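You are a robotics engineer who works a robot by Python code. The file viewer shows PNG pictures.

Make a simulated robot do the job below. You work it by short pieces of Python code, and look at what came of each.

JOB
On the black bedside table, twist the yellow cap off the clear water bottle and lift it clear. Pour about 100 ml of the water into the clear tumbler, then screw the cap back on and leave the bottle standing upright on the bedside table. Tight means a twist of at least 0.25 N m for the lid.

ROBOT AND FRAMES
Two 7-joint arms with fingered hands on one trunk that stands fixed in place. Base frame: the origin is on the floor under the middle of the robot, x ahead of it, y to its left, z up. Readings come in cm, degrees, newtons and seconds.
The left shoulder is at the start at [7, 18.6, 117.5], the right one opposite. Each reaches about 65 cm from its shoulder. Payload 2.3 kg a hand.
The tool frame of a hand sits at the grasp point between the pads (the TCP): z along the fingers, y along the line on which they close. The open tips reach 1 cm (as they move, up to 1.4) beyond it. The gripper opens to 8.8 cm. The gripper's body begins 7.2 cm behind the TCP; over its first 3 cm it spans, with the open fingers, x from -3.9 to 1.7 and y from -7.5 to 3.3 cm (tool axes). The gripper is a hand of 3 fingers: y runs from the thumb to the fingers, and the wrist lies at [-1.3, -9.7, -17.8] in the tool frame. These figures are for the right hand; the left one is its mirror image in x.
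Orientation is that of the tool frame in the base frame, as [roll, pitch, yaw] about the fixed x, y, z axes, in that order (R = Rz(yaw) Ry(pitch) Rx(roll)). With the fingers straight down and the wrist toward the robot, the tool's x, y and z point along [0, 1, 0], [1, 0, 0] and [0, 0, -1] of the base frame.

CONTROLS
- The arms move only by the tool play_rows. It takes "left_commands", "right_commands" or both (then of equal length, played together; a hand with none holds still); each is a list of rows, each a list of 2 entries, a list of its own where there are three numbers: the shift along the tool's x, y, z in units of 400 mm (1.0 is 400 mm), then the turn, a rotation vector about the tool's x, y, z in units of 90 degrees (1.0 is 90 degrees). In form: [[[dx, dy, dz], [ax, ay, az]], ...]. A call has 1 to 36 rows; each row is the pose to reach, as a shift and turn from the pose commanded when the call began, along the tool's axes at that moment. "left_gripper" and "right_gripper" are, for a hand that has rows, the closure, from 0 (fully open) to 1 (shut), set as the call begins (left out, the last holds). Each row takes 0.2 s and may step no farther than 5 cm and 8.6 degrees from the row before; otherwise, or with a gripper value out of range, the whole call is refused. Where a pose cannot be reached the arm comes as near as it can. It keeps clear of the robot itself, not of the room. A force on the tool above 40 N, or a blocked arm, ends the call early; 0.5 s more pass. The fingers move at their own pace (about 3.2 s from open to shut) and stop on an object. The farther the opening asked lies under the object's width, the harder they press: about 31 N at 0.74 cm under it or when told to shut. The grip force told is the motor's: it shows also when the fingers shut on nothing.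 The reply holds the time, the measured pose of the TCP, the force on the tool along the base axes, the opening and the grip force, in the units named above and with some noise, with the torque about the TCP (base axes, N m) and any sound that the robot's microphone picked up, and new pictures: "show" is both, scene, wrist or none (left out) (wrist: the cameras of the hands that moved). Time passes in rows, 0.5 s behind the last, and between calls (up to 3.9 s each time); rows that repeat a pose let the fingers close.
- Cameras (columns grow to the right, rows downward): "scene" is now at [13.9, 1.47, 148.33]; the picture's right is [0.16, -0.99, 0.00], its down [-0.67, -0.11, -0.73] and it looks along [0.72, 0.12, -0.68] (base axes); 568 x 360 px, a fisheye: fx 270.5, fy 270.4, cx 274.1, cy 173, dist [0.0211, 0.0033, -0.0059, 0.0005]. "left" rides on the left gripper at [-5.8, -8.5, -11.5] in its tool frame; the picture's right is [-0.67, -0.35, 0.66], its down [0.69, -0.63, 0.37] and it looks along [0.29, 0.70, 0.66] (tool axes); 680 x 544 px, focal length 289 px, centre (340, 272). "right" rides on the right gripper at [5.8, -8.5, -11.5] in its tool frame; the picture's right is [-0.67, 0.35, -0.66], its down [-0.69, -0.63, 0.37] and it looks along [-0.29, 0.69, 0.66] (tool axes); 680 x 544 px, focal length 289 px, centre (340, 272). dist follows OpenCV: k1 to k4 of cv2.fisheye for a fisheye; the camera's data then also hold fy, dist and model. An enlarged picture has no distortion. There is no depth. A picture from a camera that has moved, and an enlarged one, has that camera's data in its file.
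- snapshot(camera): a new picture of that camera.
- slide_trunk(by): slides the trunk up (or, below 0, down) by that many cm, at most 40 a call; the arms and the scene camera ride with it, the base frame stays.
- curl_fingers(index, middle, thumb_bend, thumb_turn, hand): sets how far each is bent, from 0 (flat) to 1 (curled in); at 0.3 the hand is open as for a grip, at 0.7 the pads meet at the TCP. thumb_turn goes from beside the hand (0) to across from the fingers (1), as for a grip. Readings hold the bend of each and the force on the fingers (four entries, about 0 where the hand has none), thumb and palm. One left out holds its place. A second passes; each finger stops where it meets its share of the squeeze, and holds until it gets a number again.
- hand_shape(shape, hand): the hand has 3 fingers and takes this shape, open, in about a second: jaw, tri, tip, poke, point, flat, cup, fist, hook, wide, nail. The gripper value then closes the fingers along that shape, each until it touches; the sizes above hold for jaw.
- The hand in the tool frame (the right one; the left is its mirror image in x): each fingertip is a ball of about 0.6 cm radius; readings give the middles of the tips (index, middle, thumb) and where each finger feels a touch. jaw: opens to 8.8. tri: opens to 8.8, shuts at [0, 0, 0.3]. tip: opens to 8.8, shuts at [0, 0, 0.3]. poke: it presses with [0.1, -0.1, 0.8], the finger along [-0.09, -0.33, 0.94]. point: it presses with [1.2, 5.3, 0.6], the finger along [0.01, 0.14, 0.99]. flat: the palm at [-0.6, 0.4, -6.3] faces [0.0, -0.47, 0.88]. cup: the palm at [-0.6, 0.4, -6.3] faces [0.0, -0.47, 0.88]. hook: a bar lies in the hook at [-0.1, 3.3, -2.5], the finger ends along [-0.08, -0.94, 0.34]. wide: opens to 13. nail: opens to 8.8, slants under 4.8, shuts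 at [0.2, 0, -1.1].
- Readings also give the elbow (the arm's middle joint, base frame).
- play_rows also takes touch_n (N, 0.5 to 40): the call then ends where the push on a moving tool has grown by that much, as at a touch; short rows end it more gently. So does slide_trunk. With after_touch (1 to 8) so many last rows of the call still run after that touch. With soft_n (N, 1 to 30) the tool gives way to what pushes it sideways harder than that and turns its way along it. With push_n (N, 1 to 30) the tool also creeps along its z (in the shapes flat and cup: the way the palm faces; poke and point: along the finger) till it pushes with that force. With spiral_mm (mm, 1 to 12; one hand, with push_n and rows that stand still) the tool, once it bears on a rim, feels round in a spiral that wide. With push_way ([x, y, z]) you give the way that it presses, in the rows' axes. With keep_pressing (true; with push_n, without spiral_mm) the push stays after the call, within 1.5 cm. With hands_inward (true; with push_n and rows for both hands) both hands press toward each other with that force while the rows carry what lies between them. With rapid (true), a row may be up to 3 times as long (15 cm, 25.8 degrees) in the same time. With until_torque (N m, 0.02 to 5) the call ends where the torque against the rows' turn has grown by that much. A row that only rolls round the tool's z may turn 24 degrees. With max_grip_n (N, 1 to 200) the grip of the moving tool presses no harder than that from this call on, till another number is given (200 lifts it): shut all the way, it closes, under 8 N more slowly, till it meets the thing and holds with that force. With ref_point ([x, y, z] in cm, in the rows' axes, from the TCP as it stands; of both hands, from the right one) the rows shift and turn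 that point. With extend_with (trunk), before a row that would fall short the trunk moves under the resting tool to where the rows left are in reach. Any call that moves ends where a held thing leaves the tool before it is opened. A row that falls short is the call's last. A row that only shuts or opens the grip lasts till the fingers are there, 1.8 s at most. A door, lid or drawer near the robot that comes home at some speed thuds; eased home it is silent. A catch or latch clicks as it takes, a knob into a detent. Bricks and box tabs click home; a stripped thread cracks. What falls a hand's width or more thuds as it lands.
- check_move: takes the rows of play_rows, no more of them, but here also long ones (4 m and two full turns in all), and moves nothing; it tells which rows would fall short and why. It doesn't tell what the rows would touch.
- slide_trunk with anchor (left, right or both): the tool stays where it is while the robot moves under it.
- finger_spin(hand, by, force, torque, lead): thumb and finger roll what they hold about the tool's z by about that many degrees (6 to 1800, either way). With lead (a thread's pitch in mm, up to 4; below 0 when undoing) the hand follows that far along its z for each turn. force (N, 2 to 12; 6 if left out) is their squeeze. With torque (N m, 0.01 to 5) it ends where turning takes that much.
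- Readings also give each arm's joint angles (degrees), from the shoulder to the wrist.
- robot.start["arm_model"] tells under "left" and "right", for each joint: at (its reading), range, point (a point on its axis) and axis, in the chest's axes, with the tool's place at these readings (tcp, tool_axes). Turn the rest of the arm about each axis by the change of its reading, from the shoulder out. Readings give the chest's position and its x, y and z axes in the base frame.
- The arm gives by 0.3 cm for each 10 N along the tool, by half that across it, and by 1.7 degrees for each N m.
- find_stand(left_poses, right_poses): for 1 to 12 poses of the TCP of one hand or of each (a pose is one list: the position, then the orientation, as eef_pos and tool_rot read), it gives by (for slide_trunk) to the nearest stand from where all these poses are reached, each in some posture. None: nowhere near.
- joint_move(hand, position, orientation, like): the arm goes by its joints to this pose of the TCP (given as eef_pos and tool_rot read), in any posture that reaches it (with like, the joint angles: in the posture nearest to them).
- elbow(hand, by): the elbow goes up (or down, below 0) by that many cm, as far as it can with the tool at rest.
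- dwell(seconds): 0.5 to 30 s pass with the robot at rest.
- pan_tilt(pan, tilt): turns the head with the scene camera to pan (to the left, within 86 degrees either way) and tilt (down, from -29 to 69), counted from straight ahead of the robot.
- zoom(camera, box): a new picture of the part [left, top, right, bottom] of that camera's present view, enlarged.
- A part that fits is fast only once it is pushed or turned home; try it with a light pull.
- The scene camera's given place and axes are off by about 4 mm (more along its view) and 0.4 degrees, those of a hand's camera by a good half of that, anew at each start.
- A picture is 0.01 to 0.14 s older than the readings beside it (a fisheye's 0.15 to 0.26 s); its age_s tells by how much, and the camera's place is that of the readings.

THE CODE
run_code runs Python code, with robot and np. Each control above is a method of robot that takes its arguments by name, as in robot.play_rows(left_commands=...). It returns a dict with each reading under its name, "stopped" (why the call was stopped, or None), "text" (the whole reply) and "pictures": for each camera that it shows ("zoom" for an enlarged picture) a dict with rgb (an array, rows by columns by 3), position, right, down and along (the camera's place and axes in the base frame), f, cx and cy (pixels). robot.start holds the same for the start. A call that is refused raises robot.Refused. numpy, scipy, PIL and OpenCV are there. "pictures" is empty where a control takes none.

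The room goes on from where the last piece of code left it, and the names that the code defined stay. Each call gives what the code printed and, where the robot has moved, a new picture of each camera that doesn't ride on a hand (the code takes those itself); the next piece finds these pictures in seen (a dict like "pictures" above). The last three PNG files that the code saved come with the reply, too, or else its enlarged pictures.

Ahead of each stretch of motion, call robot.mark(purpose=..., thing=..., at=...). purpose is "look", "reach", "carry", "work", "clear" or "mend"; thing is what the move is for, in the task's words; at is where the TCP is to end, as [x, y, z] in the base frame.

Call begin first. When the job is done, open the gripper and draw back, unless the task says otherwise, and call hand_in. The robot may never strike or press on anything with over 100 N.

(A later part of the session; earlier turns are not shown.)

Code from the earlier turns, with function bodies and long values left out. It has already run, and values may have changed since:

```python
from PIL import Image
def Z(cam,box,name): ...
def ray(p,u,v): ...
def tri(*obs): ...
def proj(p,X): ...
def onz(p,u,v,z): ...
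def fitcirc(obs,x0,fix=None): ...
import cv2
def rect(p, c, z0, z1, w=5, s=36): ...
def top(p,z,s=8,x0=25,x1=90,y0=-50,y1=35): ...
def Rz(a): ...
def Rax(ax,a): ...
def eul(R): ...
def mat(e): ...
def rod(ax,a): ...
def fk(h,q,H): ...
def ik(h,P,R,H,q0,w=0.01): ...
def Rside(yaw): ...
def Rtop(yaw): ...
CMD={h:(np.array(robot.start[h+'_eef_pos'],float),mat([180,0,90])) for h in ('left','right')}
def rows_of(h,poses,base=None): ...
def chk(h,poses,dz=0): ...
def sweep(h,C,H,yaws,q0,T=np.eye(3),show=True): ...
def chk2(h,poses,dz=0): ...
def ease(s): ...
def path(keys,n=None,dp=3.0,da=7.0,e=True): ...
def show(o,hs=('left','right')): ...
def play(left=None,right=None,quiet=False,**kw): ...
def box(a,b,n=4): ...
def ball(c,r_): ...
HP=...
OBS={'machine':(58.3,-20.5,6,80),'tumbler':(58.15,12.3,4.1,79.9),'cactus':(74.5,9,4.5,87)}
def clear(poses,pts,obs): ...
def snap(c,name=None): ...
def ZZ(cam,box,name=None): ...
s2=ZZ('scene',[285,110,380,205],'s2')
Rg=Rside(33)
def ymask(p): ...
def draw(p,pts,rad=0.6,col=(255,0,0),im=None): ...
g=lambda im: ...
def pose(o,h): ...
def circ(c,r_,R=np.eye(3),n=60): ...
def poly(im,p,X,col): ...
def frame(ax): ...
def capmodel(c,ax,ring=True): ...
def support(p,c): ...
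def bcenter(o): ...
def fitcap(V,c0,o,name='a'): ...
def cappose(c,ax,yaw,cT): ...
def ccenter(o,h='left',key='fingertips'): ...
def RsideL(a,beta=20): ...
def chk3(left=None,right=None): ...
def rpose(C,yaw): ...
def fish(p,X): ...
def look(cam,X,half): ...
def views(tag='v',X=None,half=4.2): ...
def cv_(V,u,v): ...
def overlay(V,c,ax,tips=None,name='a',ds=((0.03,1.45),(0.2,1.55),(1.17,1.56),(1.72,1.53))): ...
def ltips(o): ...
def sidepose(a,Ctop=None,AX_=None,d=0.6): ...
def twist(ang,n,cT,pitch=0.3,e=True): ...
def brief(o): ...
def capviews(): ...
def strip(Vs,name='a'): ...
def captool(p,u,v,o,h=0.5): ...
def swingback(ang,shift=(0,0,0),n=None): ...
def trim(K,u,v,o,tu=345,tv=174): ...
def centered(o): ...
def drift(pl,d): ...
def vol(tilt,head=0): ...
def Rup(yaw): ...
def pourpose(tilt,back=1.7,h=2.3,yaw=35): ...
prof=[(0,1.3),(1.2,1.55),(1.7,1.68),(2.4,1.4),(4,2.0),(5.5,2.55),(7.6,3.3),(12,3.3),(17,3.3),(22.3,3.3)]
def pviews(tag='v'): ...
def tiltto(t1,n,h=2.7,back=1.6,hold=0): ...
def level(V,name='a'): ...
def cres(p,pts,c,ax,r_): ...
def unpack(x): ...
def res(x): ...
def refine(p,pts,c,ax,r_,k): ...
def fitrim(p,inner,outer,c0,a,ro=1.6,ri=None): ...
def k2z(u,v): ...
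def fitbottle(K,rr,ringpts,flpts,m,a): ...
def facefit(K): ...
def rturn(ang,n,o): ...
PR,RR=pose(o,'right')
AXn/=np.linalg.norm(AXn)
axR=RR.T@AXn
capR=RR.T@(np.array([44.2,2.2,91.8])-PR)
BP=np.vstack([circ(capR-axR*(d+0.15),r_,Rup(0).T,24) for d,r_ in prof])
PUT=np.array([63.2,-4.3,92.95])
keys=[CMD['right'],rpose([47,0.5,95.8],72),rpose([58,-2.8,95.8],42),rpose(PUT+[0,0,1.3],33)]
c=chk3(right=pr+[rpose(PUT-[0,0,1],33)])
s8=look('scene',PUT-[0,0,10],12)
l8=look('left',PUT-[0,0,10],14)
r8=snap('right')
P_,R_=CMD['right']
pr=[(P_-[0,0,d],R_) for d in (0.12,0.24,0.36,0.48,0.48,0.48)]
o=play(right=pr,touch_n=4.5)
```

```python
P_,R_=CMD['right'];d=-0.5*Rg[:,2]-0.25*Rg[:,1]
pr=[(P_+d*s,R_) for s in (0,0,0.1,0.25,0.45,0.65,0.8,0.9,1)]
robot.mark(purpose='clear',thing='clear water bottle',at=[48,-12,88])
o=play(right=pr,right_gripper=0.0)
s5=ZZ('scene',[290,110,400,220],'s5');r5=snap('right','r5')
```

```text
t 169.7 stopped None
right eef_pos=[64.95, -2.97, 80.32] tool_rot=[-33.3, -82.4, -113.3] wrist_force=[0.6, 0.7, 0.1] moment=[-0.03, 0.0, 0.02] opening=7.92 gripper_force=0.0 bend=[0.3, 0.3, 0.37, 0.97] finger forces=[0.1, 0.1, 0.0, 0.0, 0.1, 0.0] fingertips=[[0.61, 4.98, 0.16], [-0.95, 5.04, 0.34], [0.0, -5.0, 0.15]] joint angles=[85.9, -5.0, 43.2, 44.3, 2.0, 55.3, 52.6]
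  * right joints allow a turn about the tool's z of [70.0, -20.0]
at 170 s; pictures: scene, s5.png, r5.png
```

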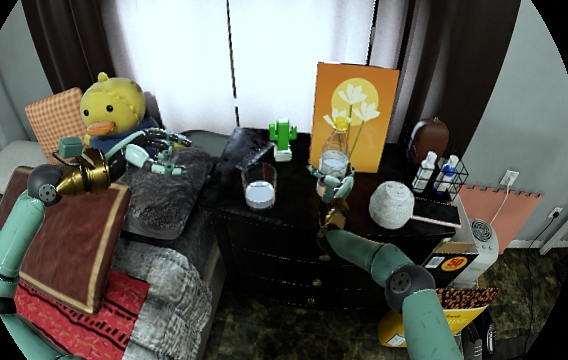

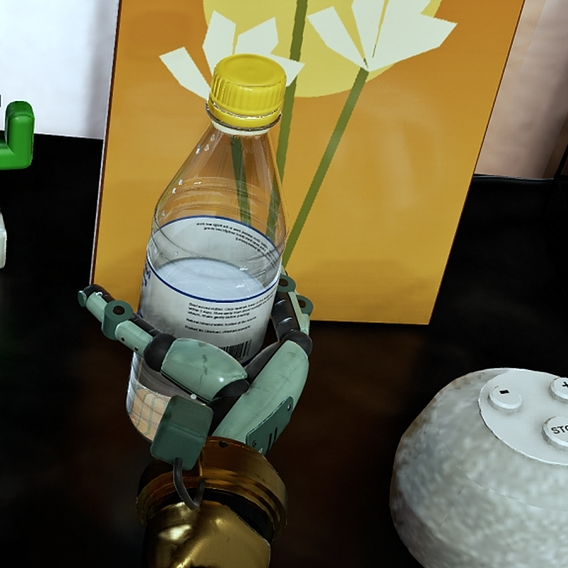

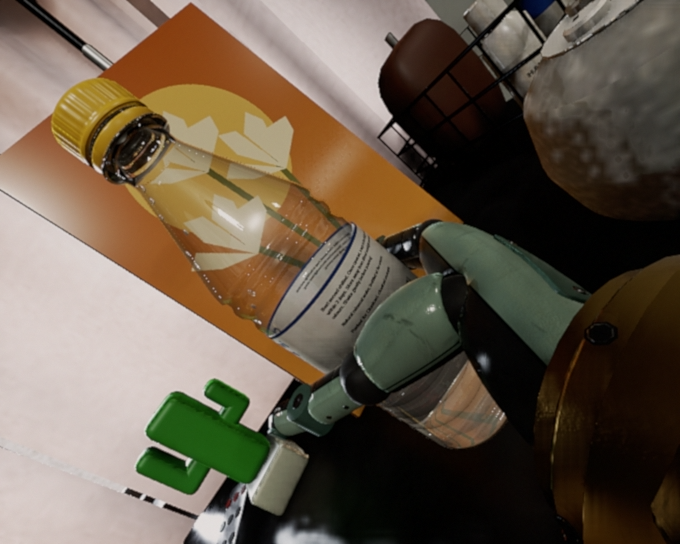

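```python
P_,R_=CMD['right'];zh=Rg[:,2]
pr=path([CMD['right'],(P_-3*zh+[0,0,2.2],R_),(P_-7.5*zh+[0,0,5.2],R_),(np.array([48,-13,89.]),R_)],dp=2.0)
c=chk3(right=pr);print(len(pr),c,clear(pr,HP,{**OBS,'bottle':(63.5,-4.65,3.3,93)}))
if c.startswith('every'):
    robot.mark(purpose='clear',thing='clear water bottle',at=[48,-13,89])
    o=play(right=pr,left=[CMD['left']]*len(pr),left_gripper=0.0)
f1=ZZ('scene',[215,55,445,250],'f1')
X=np.array([58.1,11.5,77.5]);V=[look('scene',X,10),look('left',X,9)]
s8=look('scene',PUT-[0,0,10],12);r8=snap('right')
Image.fromarray(np.hstack([rect(s2,[63.9,-4.5],66,96,s=30)]+[rect(p,[63.4,-4.6],66,96,s=30) for p in (s8,r8)])).save('b.png')
im=g(V[0]['rgb']).copy()
for h_,col in ((0,(255,0,0)),(2.6,(0,255,0))):
    for u,v in proj(V[0],circ([58.0+0.2*h_/8.2,12.33,71.7+h_],3.4+0.07*h_,n=40)): cv2.circle(im,(int(round(u)),int(round(v))),1,col,-1)
Image.fromarray(im).save('c.png')
```

```text
14 every row is in reach {'machine': 1.1, 'tumbler': 7.1, 'cactus': 9.6, 'bottle': 0.4, 'table': 3.4, 'picture': 2.6}
t 175.7 stopped None
left eef_pos=[41.85, 20.15, 98.32] tool_rot=[179.3, 69.9, 104.2] wrist_force=[-0.2, 0.3, -0.1] moment=[0.0, -0.01, -0.02] opening=7.73 gripper_force=0.0 bend=[0.31, 0.93, 0.35, 0.98] finger forces=[0.0, 0.1, 0.0, 0.1, 0.0, 0.1] fingertips=[[-0.03, 4.99, 0.22], [0.84, -0.29, -4.02], [-0.07, -5.02, 0.14]] joint angles=[151.9, 86.1, 55.4, 113.1, -63.7, -39.6, 66.4]
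right eef_pos=[47.95, -12.84, 89.04] tool_rot=[-33.4, -82.5, -113.3] wrist_force=[0.5, -0.2, 0.0] moment=[0.0, 0.04, 0.0] opening=7.92 gripper_force=0.0 bend=[0.3, 0.3, 0.37, 0.97] finger forces=[0.0, 0.0, 0.1, 0.1, 0.0, 0.0] fingertips=[[0.61, 4.98, 0.16], [-0.95, 5.04, 0.34], [0.0, -5.0, 0.15]] joint angles=[122.6, 32.3, 35.7, 133.8, -2.4, 93.9, 50.7]
  * left joints allow a turn about the tool's z of [20.0, -110.0]
  * right joints allow a turn about the tool's z of [90.0, -240.0]
at 176 s; pictures: scene, f1.png, b.png, c.png
```

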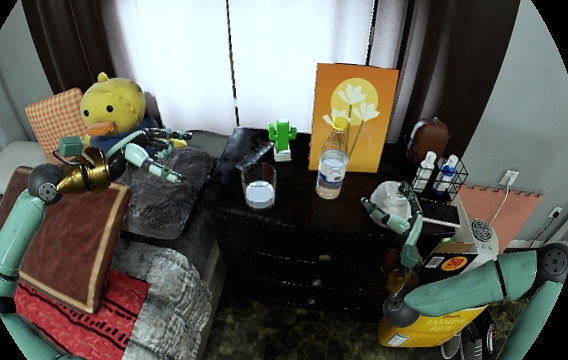

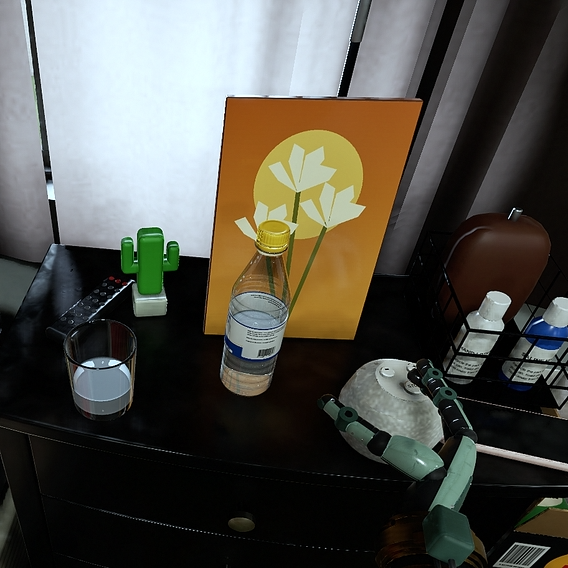

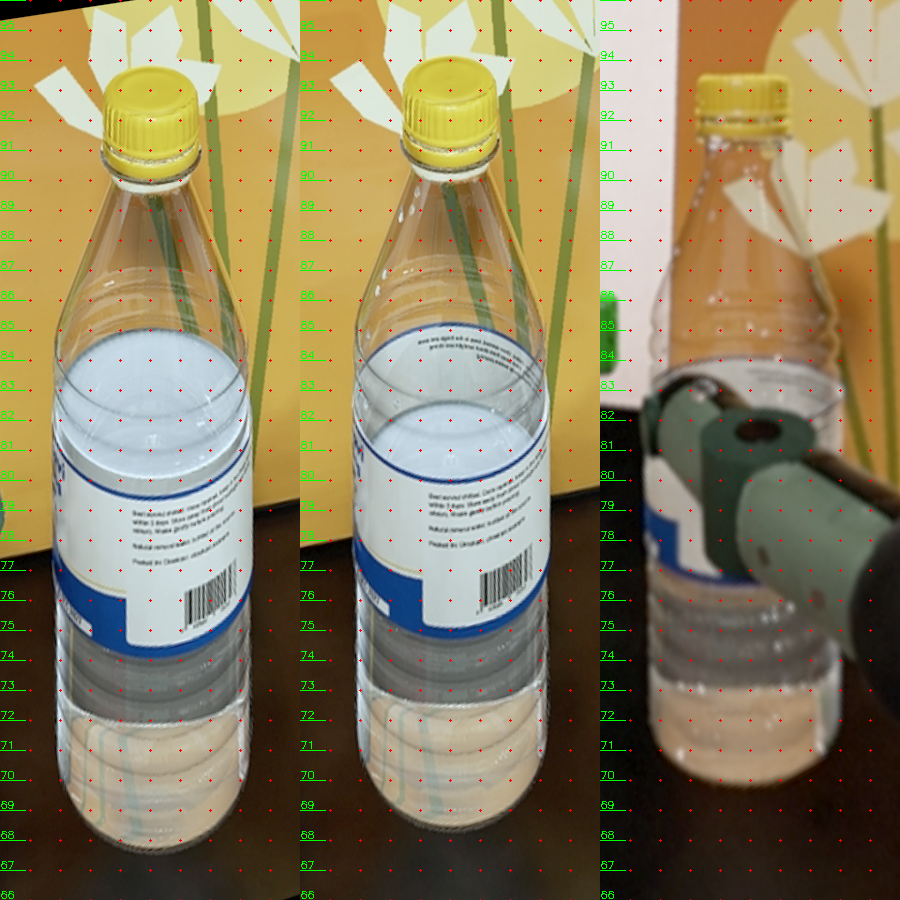

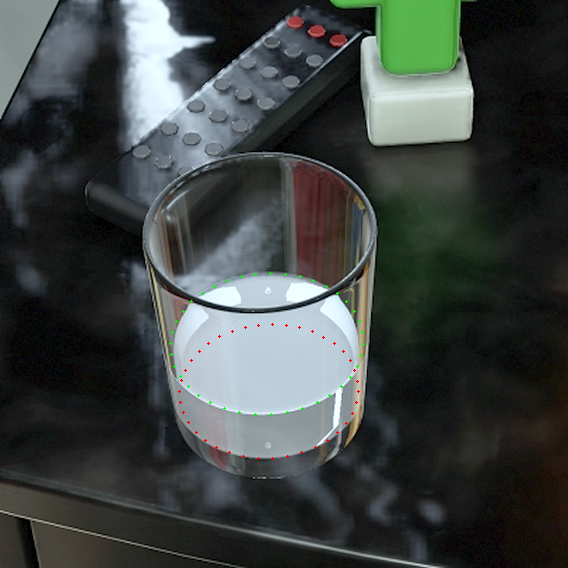

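Request:
hand_in()

```text
Handed in.
```

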